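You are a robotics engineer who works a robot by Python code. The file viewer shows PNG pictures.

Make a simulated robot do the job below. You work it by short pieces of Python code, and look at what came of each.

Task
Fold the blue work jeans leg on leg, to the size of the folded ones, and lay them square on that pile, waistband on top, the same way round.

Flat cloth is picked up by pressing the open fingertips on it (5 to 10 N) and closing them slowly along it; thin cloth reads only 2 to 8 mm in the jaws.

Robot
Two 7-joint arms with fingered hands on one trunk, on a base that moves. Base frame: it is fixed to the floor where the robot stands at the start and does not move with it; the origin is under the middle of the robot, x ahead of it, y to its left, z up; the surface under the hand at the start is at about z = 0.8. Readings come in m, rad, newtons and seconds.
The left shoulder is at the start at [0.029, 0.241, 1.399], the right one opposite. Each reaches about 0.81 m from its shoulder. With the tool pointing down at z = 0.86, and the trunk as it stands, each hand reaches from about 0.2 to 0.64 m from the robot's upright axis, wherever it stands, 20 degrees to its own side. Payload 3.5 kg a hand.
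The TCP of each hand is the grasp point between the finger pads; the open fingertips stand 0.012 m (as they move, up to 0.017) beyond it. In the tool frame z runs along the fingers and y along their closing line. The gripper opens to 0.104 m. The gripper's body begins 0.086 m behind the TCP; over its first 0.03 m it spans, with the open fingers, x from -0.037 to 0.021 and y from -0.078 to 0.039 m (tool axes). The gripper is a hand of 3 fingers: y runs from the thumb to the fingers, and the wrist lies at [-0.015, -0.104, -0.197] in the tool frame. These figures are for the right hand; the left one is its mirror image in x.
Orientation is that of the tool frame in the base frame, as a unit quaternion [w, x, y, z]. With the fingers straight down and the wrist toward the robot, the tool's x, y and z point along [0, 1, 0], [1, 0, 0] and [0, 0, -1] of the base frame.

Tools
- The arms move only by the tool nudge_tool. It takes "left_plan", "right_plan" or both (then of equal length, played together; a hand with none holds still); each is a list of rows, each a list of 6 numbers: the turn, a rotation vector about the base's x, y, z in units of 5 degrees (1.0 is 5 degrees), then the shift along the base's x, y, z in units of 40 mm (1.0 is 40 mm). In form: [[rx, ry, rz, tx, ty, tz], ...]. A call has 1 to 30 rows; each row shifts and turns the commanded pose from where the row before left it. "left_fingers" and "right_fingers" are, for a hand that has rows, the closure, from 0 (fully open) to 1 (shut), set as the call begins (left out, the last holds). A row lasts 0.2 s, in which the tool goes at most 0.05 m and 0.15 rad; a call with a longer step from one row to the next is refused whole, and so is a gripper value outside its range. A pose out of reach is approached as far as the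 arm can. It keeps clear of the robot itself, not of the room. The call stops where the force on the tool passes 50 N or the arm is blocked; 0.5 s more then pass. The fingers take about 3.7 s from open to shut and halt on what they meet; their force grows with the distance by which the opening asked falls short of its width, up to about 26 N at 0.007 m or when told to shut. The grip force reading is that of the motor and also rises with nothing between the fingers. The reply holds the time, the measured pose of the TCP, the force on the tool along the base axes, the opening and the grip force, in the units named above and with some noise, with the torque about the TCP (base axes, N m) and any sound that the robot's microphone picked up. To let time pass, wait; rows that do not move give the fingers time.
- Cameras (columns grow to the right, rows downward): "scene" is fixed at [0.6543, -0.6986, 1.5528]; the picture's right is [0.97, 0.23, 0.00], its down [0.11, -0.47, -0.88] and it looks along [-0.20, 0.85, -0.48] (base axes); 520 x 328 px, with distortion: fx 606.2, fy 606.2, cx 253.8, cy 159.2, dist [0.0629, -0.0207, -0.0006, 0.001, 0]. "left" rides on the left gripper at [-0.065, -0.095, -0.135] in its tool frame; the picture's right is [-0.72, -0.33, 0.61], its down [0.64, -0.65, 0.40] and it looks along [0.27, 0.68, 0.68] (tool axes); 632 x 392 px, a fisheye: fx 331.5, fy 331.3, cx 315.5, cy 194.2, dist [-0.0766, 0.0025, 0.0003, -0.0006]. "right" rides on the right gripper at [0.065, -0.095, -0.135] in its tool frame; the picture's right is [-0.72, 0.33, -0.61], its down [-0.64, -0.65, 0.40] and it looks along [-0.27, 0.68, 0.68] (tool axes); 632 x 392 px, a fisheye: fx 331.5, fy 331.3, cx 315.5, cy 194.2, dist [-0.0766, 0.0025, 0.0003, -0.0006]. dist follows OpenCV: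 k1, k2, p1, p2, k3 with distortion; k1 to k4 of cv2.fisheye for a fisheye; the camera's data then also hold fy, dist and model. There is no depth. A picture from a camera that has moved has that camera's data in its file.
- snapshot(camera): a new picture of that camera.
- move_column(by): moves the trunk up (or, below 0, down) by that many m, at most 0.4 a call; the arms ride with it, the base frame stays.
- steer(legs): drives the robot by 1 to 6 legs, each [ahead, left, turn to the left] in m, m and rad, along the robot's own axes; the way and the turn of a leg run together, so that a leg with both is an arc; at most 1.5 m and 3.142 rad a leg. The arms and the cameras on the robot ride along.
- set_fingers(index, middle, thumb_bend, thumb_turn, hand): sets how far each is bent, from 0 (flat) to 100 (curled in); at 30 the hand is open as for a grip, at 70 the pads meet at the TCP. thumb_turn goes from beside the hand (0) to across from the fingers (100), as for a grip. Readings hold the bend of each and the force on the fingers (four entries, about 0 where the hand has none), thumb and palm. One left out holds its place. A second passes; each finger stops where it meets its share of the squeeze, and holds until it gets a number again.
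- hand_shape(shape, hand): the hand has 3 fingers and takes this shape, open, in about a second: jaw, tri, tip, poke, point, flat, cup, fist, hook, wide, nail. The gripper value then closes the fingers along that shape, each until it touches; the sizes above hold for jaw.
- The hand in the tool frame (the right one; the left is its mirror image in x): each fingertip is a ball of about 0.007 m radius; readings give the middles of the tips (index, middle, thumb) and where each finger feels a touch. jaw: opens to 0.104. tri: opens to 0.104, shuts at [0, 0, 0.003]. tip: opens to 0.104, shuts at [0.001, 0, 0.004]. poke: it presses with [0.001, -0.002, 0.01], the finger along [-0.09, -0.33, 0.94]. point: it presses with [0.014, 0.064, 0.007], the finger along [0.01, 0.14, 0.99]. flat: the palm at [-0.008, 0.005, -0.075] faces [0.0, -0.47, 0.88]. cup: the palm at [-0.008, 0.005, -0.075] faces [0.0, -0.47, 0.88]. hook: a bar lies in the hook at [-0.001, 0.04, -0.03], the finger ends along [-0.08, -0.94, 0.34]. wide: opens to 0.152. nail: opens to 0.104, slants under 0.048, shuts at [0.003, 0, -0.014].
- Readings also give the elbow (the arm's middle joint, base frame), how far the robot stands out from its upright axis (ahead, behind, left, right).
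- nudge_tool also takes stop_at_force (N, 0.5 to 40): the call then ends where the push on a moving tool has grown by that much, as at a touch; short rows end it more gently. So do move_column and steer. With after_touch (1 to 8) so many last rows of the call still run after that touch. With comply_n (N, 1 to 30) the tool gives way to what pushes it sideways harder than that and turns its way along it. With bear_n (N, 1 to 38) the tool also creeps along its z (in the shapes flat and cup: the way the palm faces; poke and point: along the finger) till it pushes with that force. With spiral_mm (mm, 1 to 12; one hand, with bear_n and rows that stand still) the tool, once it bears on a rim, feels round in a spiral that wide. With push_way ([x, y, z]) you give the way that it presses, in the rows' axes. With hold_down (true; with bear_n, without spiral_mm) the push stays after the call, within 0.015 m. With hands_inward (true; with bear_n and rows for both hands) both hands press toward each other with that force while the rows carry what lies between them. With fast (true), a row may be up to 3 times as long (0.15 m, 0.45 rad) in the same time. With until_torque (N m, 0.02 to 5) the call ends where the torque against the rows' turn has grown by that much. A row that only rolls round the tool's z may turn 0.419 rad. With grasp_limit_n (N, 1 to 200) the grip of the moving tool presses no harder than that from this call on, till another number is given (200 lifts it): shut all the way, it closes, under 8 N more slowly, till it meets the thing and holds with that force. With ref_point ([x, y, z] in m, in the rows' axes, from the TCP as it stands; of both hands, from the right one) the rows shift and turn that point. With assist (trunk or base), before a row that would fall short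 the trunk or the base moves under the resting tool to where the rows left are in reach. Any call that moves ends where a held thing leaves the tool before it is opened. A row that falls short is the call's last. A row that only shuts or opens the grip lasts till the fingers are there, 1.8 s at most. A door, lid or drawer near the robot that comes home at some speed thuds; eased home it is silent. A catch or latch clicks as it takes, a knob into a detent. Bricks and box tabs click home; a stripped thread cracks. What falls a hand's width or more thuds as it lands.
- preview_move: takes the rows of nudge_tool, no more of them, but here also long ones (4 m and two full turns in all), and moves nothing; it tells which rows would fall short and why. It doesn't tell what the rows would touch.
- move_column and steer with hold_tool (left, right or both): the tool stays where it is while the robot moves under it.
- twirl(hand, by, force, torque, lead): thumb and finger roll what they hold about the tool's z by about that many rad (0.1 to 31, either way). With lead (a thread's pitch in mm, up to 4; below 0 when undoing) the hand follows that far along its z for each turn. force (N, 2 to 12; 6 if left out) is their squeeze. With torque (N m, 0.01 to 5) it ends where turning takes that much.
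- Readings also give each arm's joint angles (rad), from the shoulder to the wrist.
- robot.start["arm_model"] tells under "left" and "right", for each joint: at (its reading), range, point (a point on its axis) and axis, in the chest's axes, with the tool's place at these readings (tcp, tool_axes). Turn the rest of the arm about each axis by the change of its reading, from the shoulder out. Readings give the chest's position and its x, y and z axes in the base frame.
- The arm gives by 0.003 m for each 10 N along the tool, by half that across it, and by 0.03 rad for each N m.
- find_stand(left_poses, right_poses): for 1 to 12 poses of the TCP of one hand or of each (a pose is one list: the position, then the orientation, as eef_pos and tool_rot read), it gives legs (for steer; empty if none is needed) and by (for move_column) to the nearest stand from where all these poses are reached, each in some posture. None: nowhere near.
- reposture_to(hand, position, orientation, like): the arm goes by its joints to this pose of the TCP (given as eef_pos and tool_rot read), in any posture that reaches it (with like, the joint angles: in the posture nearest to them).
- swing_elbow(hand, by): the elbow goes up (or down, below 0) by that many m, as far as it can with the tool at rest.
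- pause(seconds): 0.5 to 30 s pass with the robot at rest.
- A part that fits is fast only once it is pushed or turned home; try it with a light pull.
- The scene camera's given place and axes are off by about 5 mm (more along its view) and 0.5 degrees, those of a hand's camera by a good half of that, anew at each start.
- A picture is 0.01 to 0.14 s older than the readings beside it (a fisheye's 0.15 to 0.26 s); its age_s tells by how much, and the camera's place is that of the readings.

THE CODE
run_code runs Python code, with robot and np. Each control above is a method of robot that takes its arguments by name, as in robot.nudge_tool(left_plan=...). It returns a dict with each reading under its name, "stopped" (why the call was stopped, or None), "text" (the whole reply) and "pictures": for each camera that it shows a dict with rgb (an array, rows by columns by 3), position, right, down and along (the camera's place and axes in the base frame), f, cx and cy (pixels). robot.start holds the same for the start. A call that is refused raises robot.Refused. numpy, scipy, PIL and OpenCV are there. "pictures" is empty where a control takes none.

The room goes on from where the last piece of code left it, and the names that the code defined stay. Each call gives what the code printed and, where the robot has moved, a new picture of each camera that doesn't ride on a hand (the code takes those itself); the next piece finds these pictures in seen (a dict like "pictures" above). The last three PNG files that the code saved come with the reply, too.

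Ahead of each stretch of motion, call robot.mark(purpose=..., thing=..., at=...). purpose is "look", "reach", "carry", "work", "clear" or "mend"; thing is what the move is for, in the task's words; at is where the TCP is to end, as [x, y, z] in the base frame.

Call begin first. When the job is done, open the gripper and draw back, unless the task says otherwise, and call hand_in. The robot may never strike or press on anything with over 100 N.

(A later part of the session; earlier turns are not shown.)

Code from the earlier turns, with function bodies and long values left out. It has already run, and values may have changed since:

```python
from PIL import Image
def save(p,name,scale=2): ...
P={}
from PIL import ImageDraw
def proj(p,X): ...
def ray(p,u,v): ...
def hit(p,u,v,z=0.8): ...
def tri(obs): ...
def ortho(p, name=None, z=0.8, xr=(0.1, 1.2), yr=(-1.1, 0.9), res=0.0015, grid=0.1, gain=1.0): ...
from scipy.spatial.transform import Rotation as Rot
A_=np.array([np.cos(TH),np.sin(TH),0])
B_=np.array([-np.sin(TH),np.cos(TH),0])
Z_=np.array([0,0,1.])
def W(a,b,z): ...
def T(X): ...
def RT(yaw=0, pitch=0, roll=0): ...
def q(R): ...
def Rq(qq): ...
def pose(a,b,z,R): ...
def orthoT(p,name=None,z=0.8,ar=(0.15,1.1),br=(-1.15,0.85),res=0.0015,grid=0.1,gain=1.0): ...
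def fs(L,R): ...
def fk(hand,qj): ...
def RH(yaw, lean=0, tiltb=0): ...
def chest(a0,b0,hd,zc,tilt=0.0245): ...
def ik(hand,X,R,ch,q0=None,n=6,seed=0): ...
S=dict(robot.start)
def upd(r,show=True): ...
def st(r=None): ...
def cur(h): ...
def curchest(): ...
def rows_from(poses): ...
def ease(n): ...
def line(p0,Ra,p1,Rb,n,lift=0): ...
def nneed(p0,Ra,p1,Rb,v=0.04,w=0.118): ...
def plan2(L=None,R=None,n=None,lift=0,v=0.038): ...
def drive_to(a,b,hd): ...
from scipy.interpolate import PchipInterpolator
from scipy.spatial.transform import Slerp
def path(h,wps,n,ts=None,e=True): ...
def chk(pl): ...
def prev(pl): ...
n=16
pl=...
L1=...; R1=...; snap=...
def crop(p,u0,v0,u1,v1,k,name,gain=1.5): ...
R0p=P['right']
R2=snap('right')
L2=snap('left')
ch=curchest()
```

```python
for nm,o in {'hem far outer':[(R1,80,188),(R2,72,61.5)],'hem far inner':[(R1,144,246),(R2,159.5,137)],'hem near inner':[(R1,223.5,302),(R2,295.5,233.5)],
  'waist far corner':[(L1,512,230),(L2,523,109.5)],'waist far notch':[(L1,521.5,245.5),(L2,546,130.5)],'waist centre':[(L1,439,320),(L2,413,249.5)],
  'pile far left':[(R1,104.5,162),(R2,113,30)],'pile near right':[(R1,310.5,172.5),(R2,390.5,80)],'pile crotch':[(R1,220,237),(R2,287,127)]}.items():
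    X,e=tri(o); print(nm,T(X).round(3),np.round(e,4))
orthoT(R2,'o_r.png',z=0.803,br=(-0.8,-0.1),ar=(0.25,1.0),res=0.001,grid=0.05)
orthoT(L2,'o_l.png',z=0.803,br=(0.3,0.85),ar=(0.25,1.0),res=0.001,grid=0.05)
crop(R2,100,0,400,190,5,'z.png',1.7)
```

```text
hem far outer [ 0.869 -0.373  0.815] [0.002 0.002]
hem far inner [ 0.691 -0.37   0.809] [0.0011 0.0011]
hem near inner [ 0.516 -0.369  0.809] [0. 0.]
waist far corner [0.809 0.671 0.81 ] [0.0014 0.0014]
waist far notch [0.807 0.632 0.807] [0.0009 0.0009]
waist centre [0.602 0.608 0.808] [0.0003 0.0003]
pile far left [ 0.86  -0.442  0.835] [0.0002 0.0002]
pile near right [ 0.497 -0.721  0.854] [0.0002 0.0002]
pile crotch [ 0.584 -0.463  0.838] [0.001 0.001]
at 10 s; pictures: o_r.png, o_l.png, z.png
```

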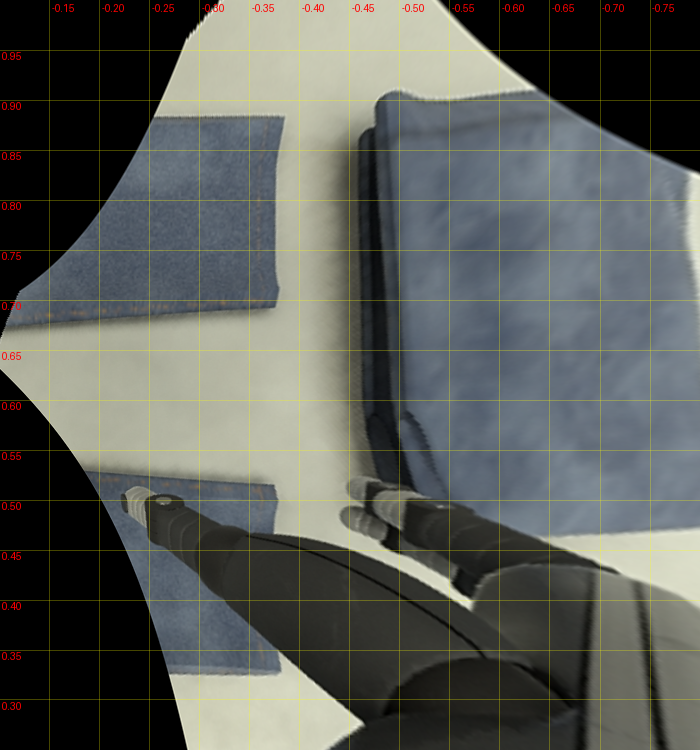

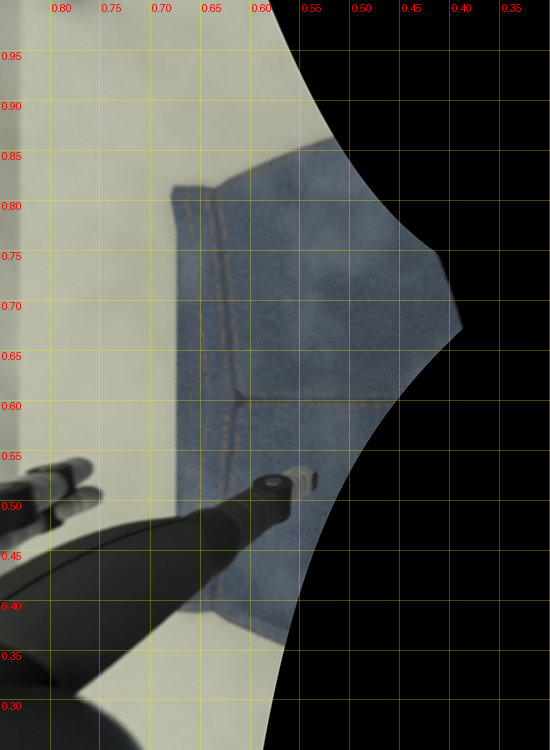

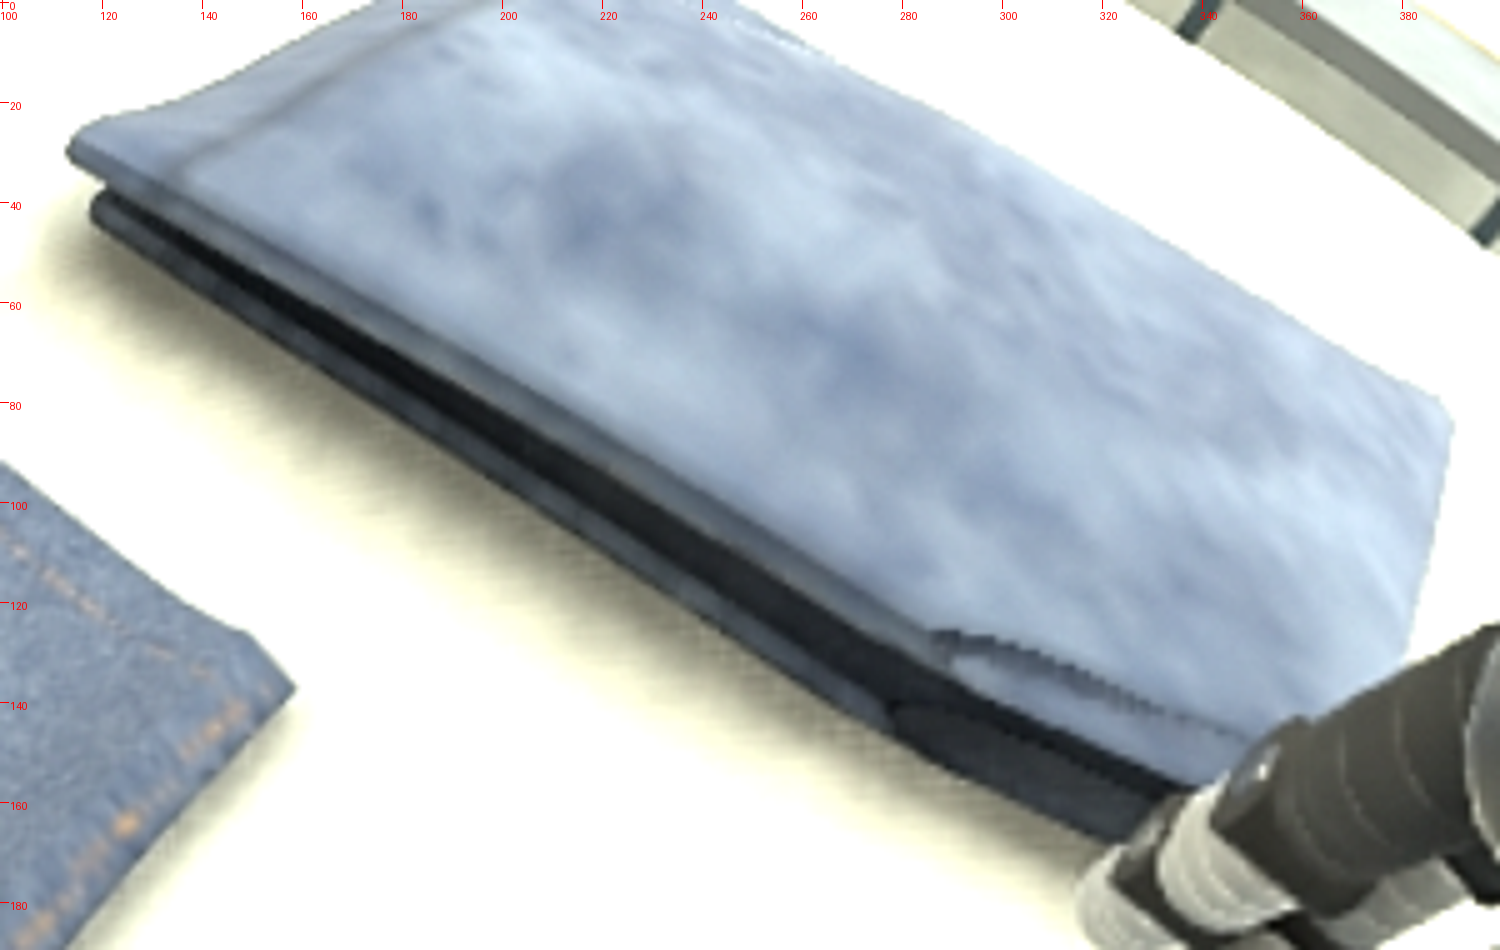

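```python
def tips(h):
    p,R=cur(h); return np.array([T(p+R.apply(t)) for t in S[h+'_fingertips']])
RL=RH(90,22,3); RR=RH(-90,32,-4)
pl={'left_plan':rows_from(path('left',[(W(0.70,0.59,0.925),RH(90,19,2)),(W(0.792,0.60,0.845),RL)],12)),
    'right_plan':rows_from(path('right',[(W(0.73,-0.29,0.92),RH(-90,26,-2)),(W(0.85,-0.305,0.845),RR)],12))}
robot.mark(purpose='reach',thing='far leg of the blue work jeans, at waist and hem',at=[float(v) for v in W(0.85,-0.305,0.81)])
if prev(pl):
    r=upd(robot.nudge_tool(**pl,left_fingers=0.2,right_fingers=0.2))
    print(tips('left').round(4),tips('right').round(4),S['left_fingertips'],S['right_fingertips'])
    R3=snap('right');L3=snap('left'); save(R3,'r.png');save(L3,'l.png')
```

```text
left_plan 12 max step 0.027 m 0.015 rad
right_plan 12 max step 0.034 m 0.050 rad
every row is in reach
t 13.1 stopped: None
  left abz [0.7913 0.6    0.8453] z_t [ 0.38  0.05 -0.92] y_t [0.   1.   0.05] F [-1.   0.3 -0.7] w 0.0846 ff 0.1 q [ 1.32  0.15  0.21  0.7  -0.7  -1.26  1.43] elb [0.43 0.41 0.98]
  right abz [ 0.8502 -0.3049  0.8446] z_t [ 0.53 -0.06 -0.85] y_t [-0.   -1.    0.07] F [-1.5 -0.6  0.3] w 0.0827 ff 0.0 q [ 1.69  0.41 -1.81  0.59  0.84 -1.13  2.27] elb [ 0.46 -0.21  1.06]
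  base ab [0.067 0.111] hd 0.033 chest [0.147 0.112 1.1  ] [0.22  0.058 0.974] [-0.193, 0.561]
[[0.7995 0.6479 0.8465]
 [0.7827 0.6487 0.8396]
 [0.7921 0.5503 0.8396]] [[ 0.8575 -0.3529  0.8468]
 [ 0.8423 -0.3533  0.8388]
 [ 0.8517 -0.2558  0.8395]] [[-0.007, 0.0479, 0.0042], [0.0111, 0.0484, 0.0043], [0.0003, -0.0499, 0.0033]] [[0.0058, 0.048, 0.0048], [-0.0114, 0.0479, 0.0036], [0.0003, -0.0494, 0.0022]]
at 13 s; pictures: scene, r.png, l.png
```

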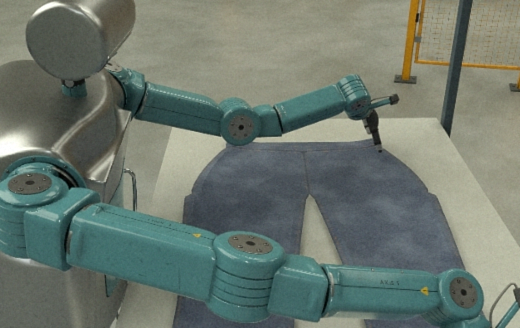

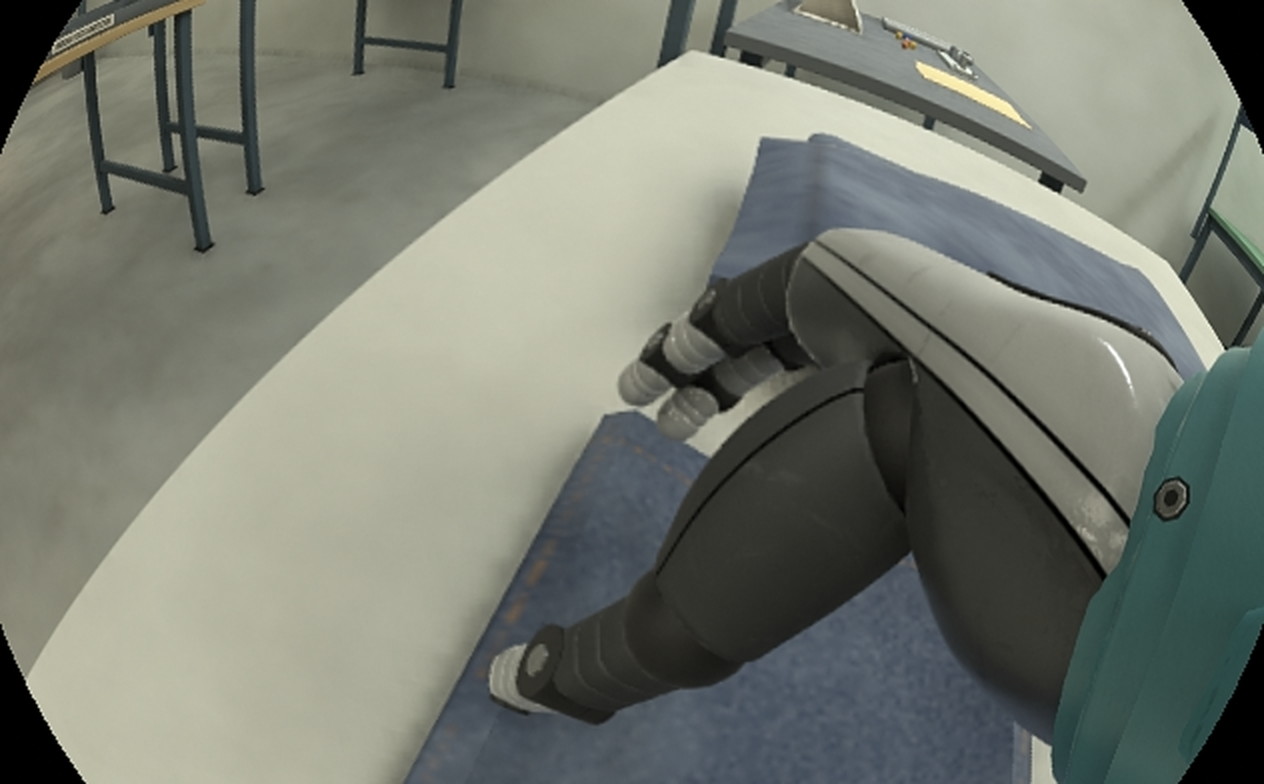

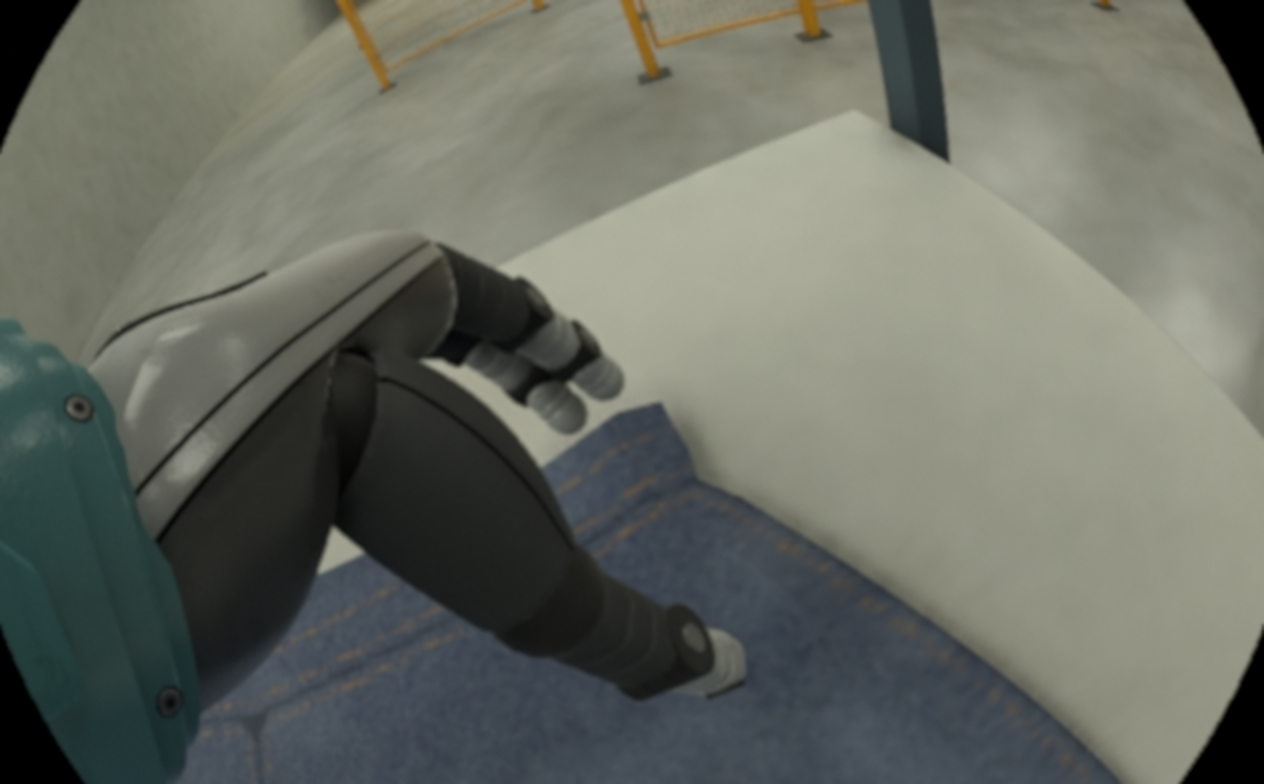

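```python
def row(da=0,db=0,dz=0,rv=(0,0,0)):
    # rv in degrees about a,b,z
    return [float(x) for x in np.r_[(rv[0]*A_+rv[1]*B_+rv[2]*Z_)/5,W(da,db,dz)/0.04]]
def extra(r):
    keys=('left_','right_','time','trunk','robot x','stands','chest')
    print('\n'.join(l for l in r['text'].split('\n') if not l.startswith(keys)))
rows=[row(dz=-0.005)]*7
r=upd(robot.nudge_tool(left_plan=rows,right_plan=rows,stop_at_force=4)); extra(r)
rows=[row()]*3
r=upd(robot.nudge_tool(left_plan=rows,right_plan=rows,bear_n=7,push_way=[0,0,-1])); extra(r)
print(tips('left').round(4),tips('right').round(4),S['left_finger forces'],S['right_finger forces'])
R3=snap('right',2);L3=snap('left',2); save(R3,'r.png');save(L3,'l.png')
```

```text
t 15.2 stopped: stopped in row 7 (right hand): the force on the tool changed by as much as was asked; the commanded pose now lies on the row's line, as far along as the tool got
  left abz [0.7915 0.6001 0.8164] z_t [ 0.38  0.05 -0.92] y_t [0.   1.   0.05] F [-0.5  0.5  0.9] w 0.08 ff 0.0 q [ 1.3   0.16  0.2   0.63 -0.71 -1.2   1.49] elb [0.43 0.41 0.98]
  right abz [ 0.8503 -0.3048  0.8163] z_t [ 0.53 -0.06 -0.85] y_t [-0.   -1.    0.07] F [-0.2 -0.6  2.4] w 0.0827 ff 0.0 q [ 1.63  0.36 -1.79  0.48  0.82 -1.06  2.27] elb [ 0.46 -0.2   1.04]
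  base ab [0.067 0.111] hd 0.033 chest [0.147 0.113 1.099] [0.221 0.059 0.974] [-0.194, 0.561]
left joints allow a turn about the tool's z of: [2.094, 0.0]
right joints allow a turn about the tool's z of: [0.0, -2.094]
stopped in row 7 (right hand): the force on the tool changed by as much as was asked; the commanded pose now lies on the row's line, as far along as the tool got
t 16.5 stopped: None
  left abz [0.7915 0.6    0.8159] z_t [ 0.38  0.05 -0.92] y_t [0.   1.   0.05] F [-2.   0.5  6.6] w 0.0854 ff 7.4 q [ 1.3   0.16  0.2   0.62 -0.71 -1.19  1.5 ] elb [0.43 0.41 0.98]
  right abz [ 0.8498 -0.3051  0.8158] z_t [ 0.53 -0.06 -0.84] y_t [-0.   -1.    0.07] F [-0.7  0.6  6.4] w 0.0839 ff 0.0 q [ 1.62  0.36 -1.79  0.47  0.82 -1.06  2.27] elb [ 0.46 -0.2   1.04]
  base ab [0.067 0.111] hd 0.033 chest [0.146 0.113 1.1  ] [0.22  0.058 0.974] [-0.194, 0.561]
left joints allow a turn about the tool's z of: [1.92, 0.0]
right joints allow a turn about the tool's z of: [0.0, -2.094]
[[0.7988 0.6445 0.816 ]
 [0.7831 0.6488 0.8103]
 [0.793  0.5531 0.8099]] [[ 0.8572 -0.353   0.8182]
 [ 0.842  -0.3535  0.8101]
 [ 0.8529 -0.2558  0.8097]] [0.0, 0.0, 0.1, 0.1, 0.0, 0.0] [0.0, 0.0, 0.0, 0.1, 0.0, 0.0]
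at 17 s; pictures: scene, r.png, l.png
```

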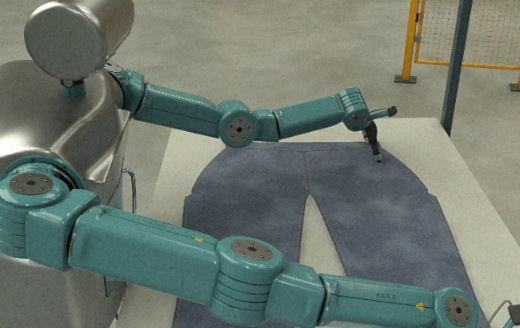

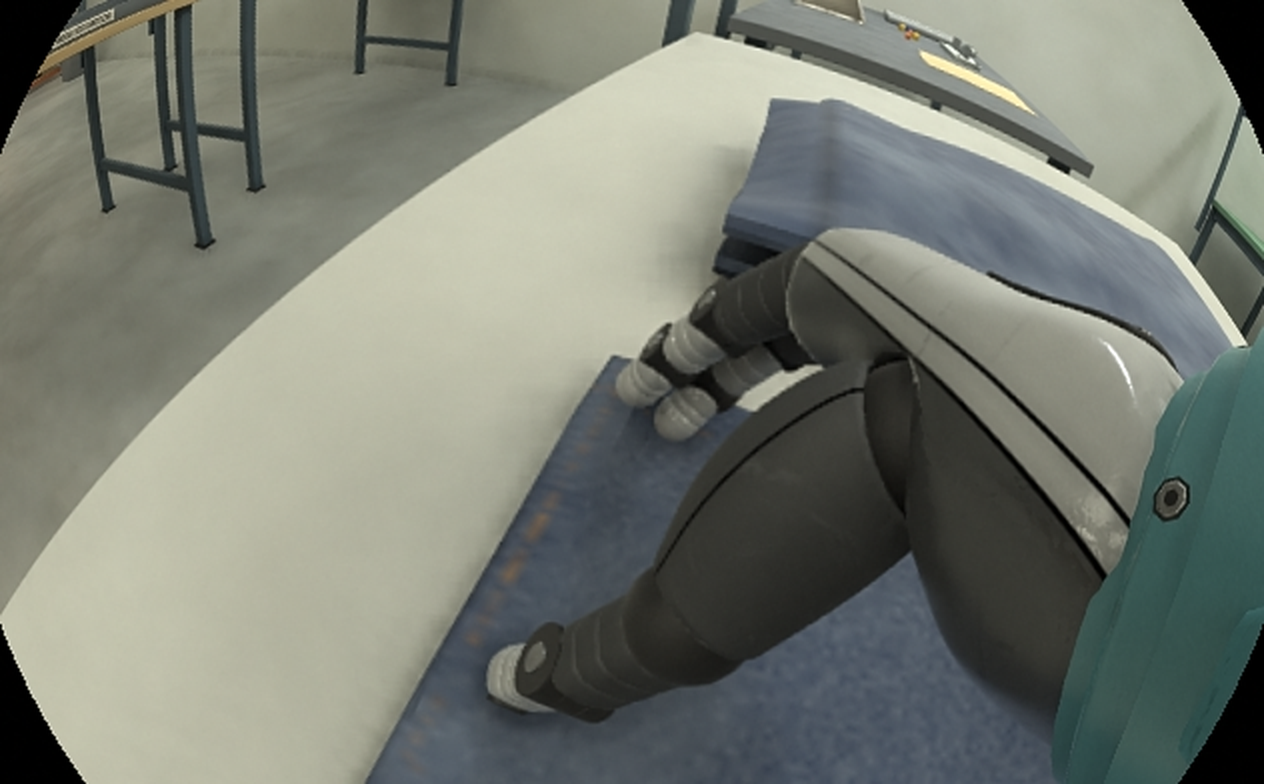

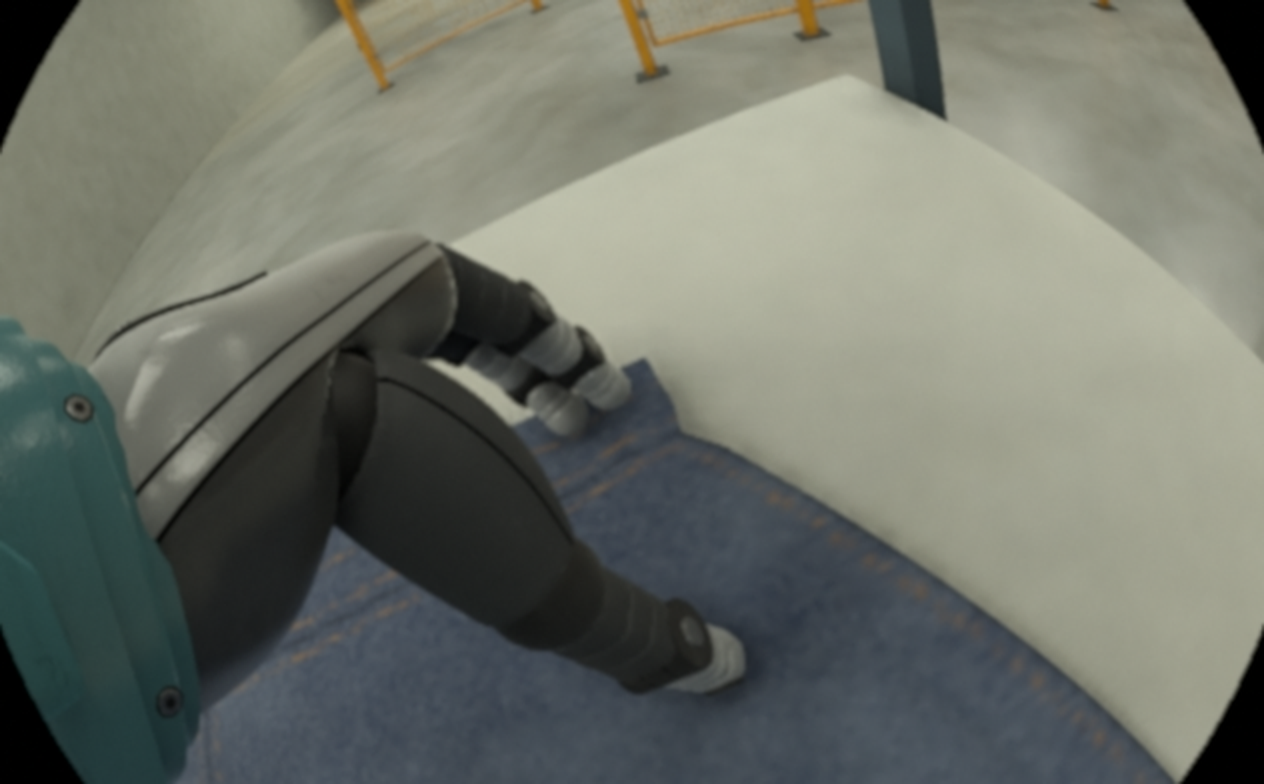

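```python
Lr=[row(db=-0.0025,rv=(0.2,0,0))]*15+[row()]*4
Rr=[row(db=0.0025,rv=(-0.25,0,0))]*15+[row()]*4
r=upd(robot.nudge_tool(left_plan=Lr,right_plan=Rr,left_fingers=1,right_fingers=1,bear_n=7,push_way=[0,0,-1])); extra(r)
print(tips('left').round(4),tips('right').round(4),S['left_finger forces'],S['right_finger forces'],S['left_bend'],S['right_bend'])
R3=snap('right',2);L3=snap('left',2); save(R3,'r.png');save(L3,'l.png')
```

```text
t 21.0 stopped: None
  left abz [0.7919 0.5637 0.8156] z_t [ 0.38  0.1  -0.92] y_t [-0.    0.99  0.1 ] F [-0.3  3.4  7.9] w 0.0078 ff 26.7 q [ 1.25  0.08  0.15  0.72 -0.78 -1.26  1.55] elb [0.43 0.39 0.96]
  right abz [ 0.849  -0.268   0.8156] z_t [ 0.53 -0.11 -0.84] y_t [ 0.   -0.99  0.13] F [-0.8 -1.3  4.7] w 0.0031 ff 25.9 q [ 1.62  0.3  -1.82  0.52  0.75 -1.15  2.35] elb [ 0.47 -0.18  1.03]
  base ab [0.067 0.111] hd 0.033 chest [0.146 0.112 1.1  ] [0.22  0.058 0.974] [-0.194, 0.561]
left joints allow a turn about the tool's z of: [2.269, -0.175]
right joints allow a turn about the tool's z of: [0.0, -2.443]
[[0.7983 0.5731 0.8154]
 [0.7822 0.5704 0.8101]
 [0.7949 0.5601 0.8164]] [[ 0.857  -0.2699  0.8157]
 [ 0.8404 -0.2765  0.8101]
 [ 0.8512 -0.2571  0.8112]] [0.0, 0.0, 0.1, 0.1, 0.1, 0.1] [0.1, 0.0, 0.0, 0.0, 0.0, 0.0] [69.0, 71.0, 67.0, 100.0] [70.0, 71.0, 66.0, 100.0]
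at 21 s; pictures: scene, r.png, l.png
```

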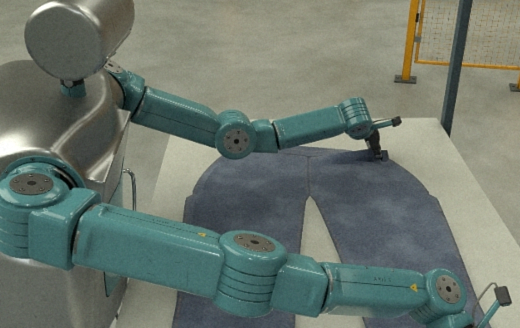

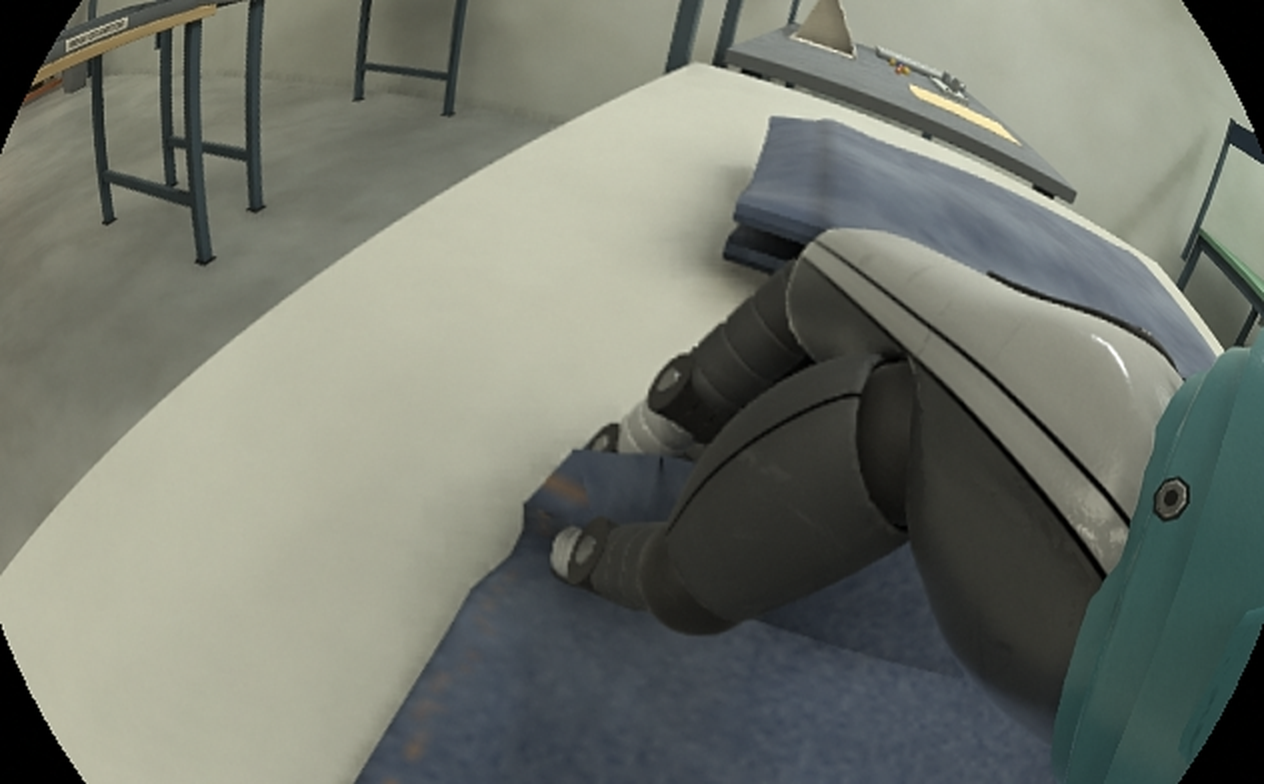

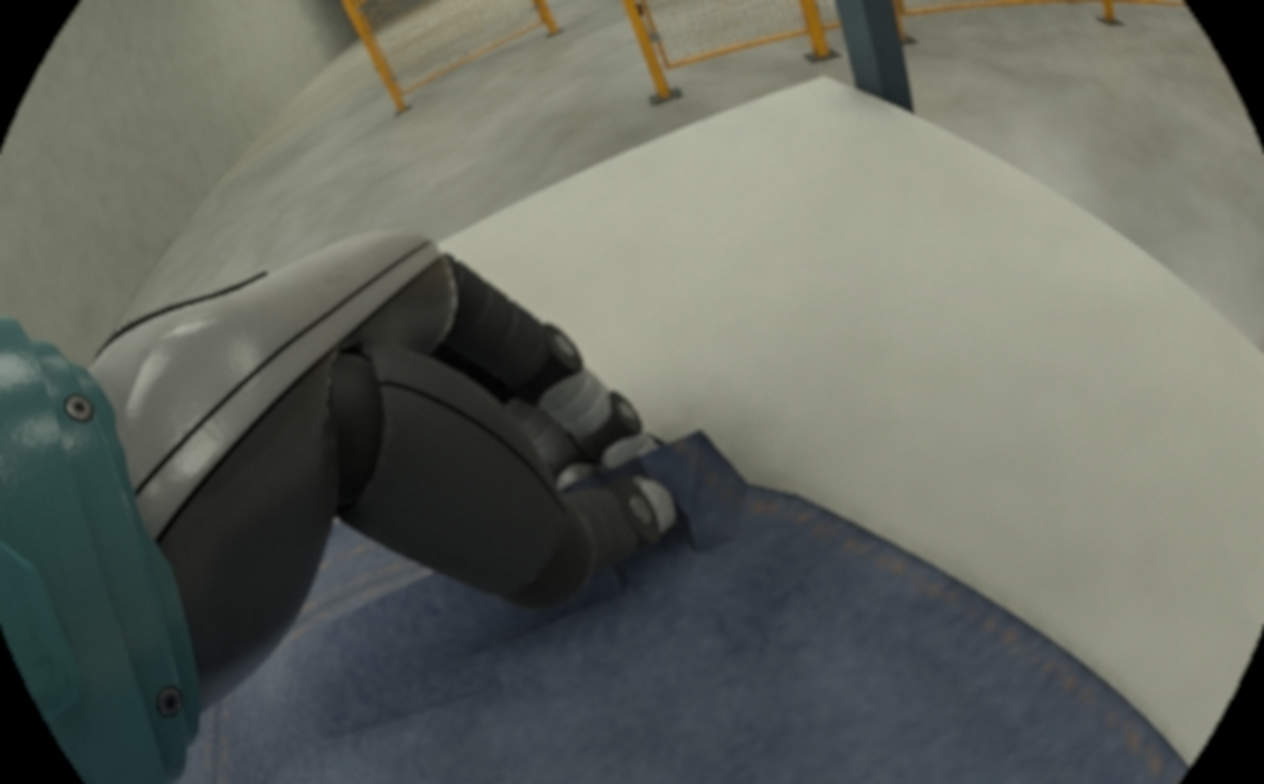

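```python
n=12
pl={'left_plan':rows_from(path('left',[(W(0.775,0.563,0.885),RH(90,26,5)),(W(0.69,0.562,0.955),RH(90,34,4))],n)),
    'right_plan':rows_from(path('right',[(W(0.825,-0.266,0.90),RH(-90,34,-6)),(W(0.705,-0.264,0.985),RH(-90,38,-5))],n))}
robot.mark(purpose='work',thing='fold the blue work jeans leg on leg',at=[float(v) for v in W(0.355,-0.268,0.825)])
if prev(pl):
    r=upd(robot.nudge_tool(**pl)); extra(r)
    R3=snap('right',2);L3=snap('left',2); save(R3,'r.png');save(L3,'l.png'); save(snap('scene'),'s.png')
```

```text
left_plan 12 max step 0.018 m 0.024 rad
right_plan 12 max step 0.024 m 0.012 rad
every row is in reach
t 23.9 stopped: None
  left abz [0.6905 0.5609 0.9486] z_t [ 0.55  0.05 -0.83] y_t [0.   1.   0.06] F [-0.8  0.4 -2.7] w 0.0008 ff 25.4 q [ 0.96  0.22  0.06  1.74 -0.47 -1.76  1.3 ] elb [0.38 0.43 0.9 ]
  right abz [ 0.7061 -0.2642  0.9824] z_t [ 0.62 -0.07 -0.78] y_t [-0.   -1.    0.09] F [-1.1  0.3 -0.7] w 0.0023 ff 25.6 q [ 2.    0.94 -1.77  1.83  0.74 -1.75  2.62] elb [ 0.38 -0.35  1.13]
  base ab [0.067 0.111] hd 0.033 chest [0.147 0.113 1.1  ] [0.22  0.058 0.974] [-0.194, 0.561]
left joints allow a turn about the tool's z of: [4.712, -2.269]
right joints allow a turn about the tool's z of: [0.698, -1.92]
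at 25 s; pictures: scene, r.png, l.png, s.png
```

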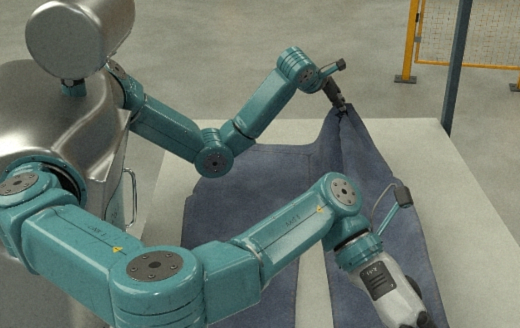

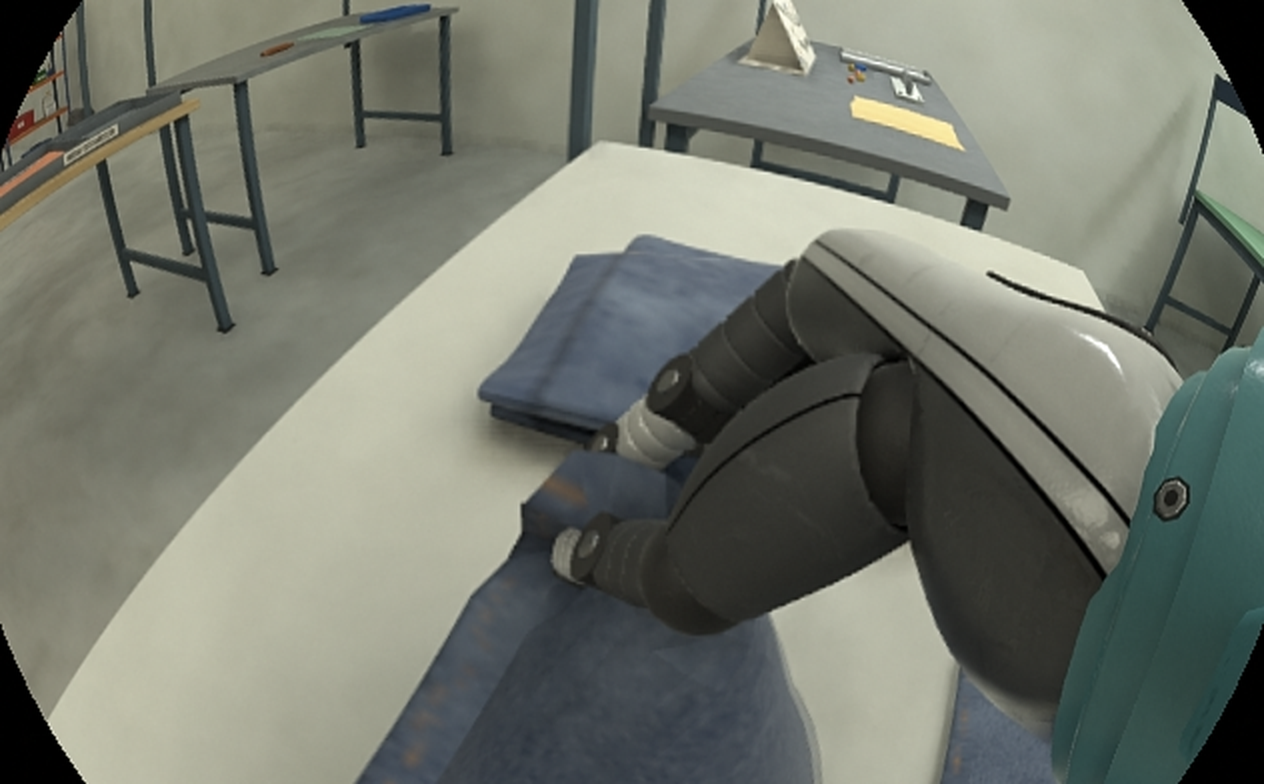

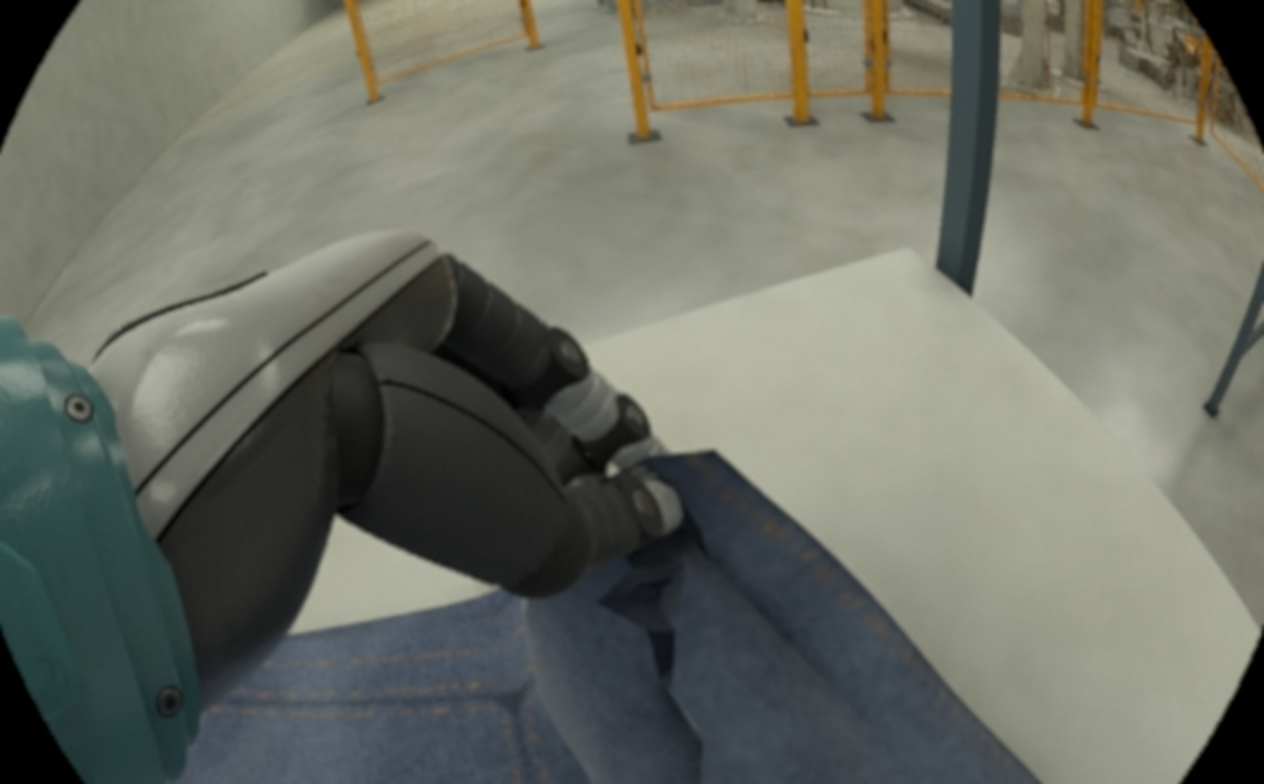

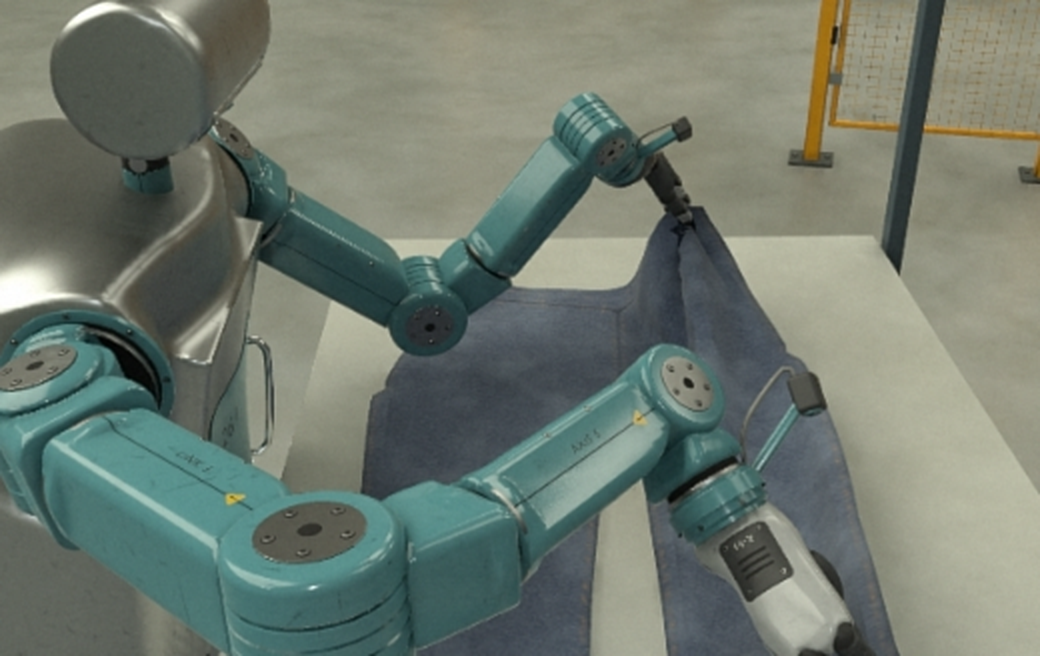

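```python
Sc=snap('scene',6)
crop(Sc,270,80,500,328,5,'z.png',1.5)
def atb(p,u,v,b):
    d=T(ray(p,u,v));o=T(p['position']); return o+d*(b-o[1])/d[1]
def ata(p,u,v,a):
    d=T(ray(p,u,v));o=T(p['position']); return o+d*(a-o[0])/d[0]
print(atb(P['scene'],431,195,0.37),atb(Sc,397,179,0.37),atb(Sc,397,179,0.39))
for uv in [(307,155),(309,193)]: print(T(hit(P['scene'],*uv,0.805)))
```

```text
[0.88773213 0.37       0.79902004] [0.80468454 0.37       0.84205491] [0.81014706 0.39       0.83020765]
[0.61473652 0.55434588 0.805     ]
[0.60510426 0.36849934 0.805     ]
at 25 s; pictures: z.png
```

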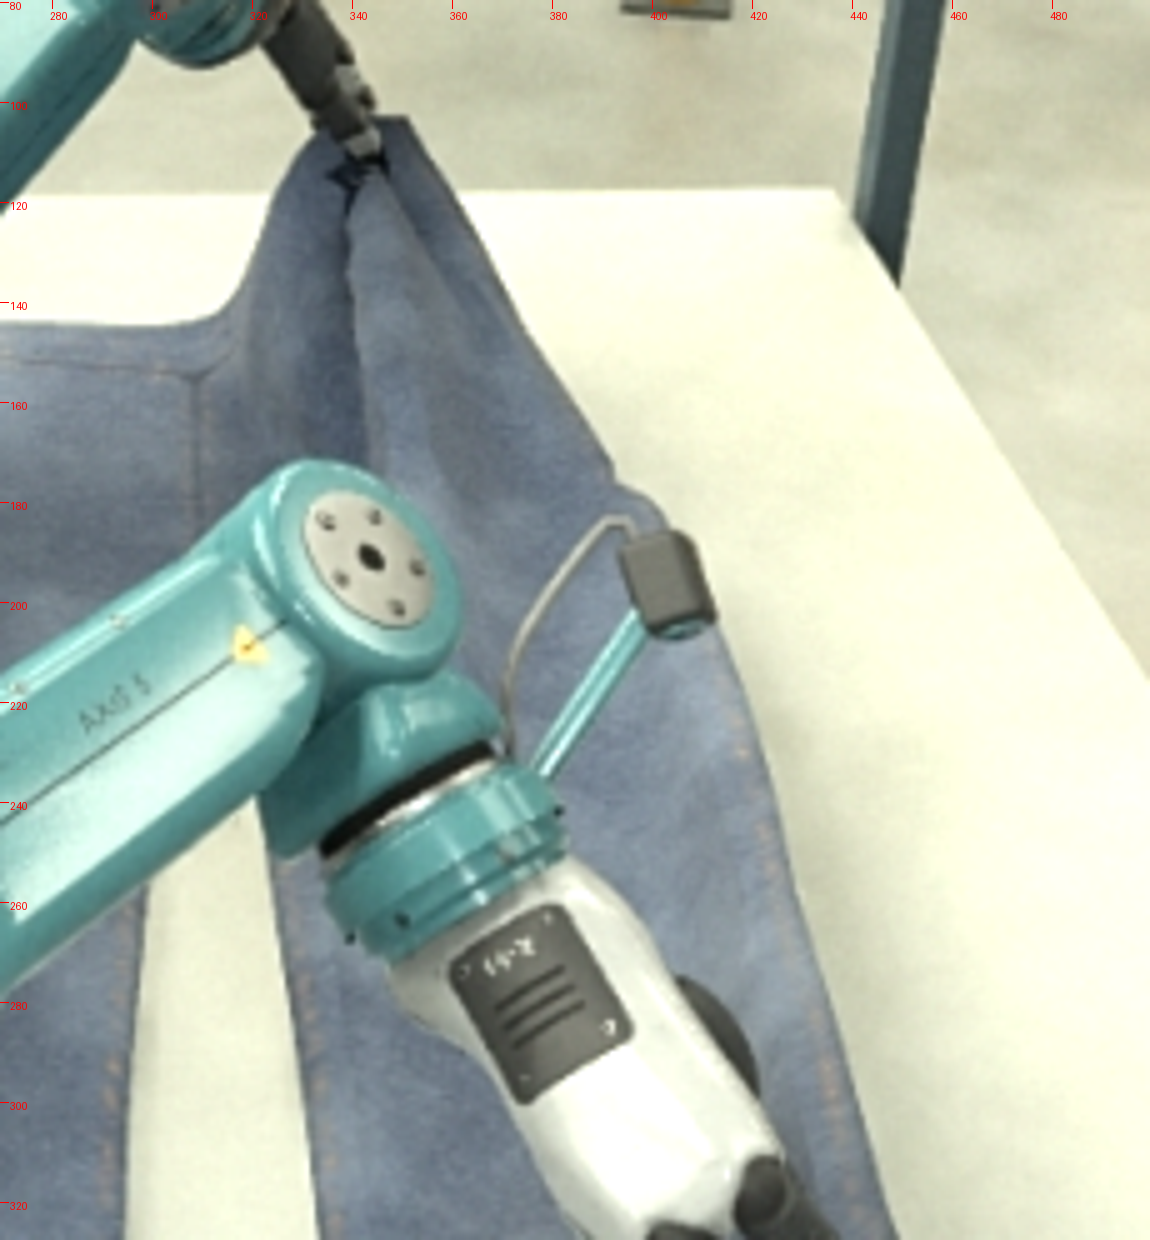

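```python
Lr=[row(da=-0.003,db=0.0045,dz=0.001)]*9
Rr=[row(da=-0.004,db=-0.003,dz=0.001)]*9
r=upd(robot.nudge_tool(left_plan=Lr,right_plan=Rr,stop_at_force=4)); extra(r)
def look(names=('right','left','scene'),k=2):
    global V
    V={c:snap(c,k) for c in ('right','left','scene')}
    for c in names: save(V[c],c[0]+'.png')
look()
```

```text
t 27.8 stopped: stopped in row 9 (left hand): the force on the tool changed by as much as was asked; the commanded pose now lies on the row's line, as far along as the tool got
  left abz [0.6688 0.5908 0.9554] z_t [ 0.55  0.05 -0.83] y_t [0.01 1.   0.06] F [-0.9 -2.7 -2.8] w 0.0008 ff 25.9 q [ 0.93  0.28  0.14  1.8  -0.41 -1.78  1.23] elb [0.37 0.45 0.89]
  right abz [ 0.6775 -0.2841  0.9889] z_t [ 0.62 -0.07 -0.78] y_t [-0.   -1.    0.09] F [-1.5  3.4 -0.6] w 0.002 ff 26.4 q [ 2.02  1.05 -1.75  1.95  0.74 -1.78  2.6 ] elb [ 0.35 -0.37  1.13]
  base ab [0.067 0.111] hd 0.033 chest [0.147 0.113 1.101] [0.22  0.058 0.974] [-0.195, 0.56]
left joints allow a turn about the tool's z of: [4.538, -2.443]
right joints allow a turn about the tool's z of: [0.698, -1.745]
stopped in row 9 (left hand): the force on the tool changed by as much as was asked; the commanded pose now lies on the row's line, as far along as the tool got
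at 28 s; pictures: scene, r.png, l.png, s.png
```

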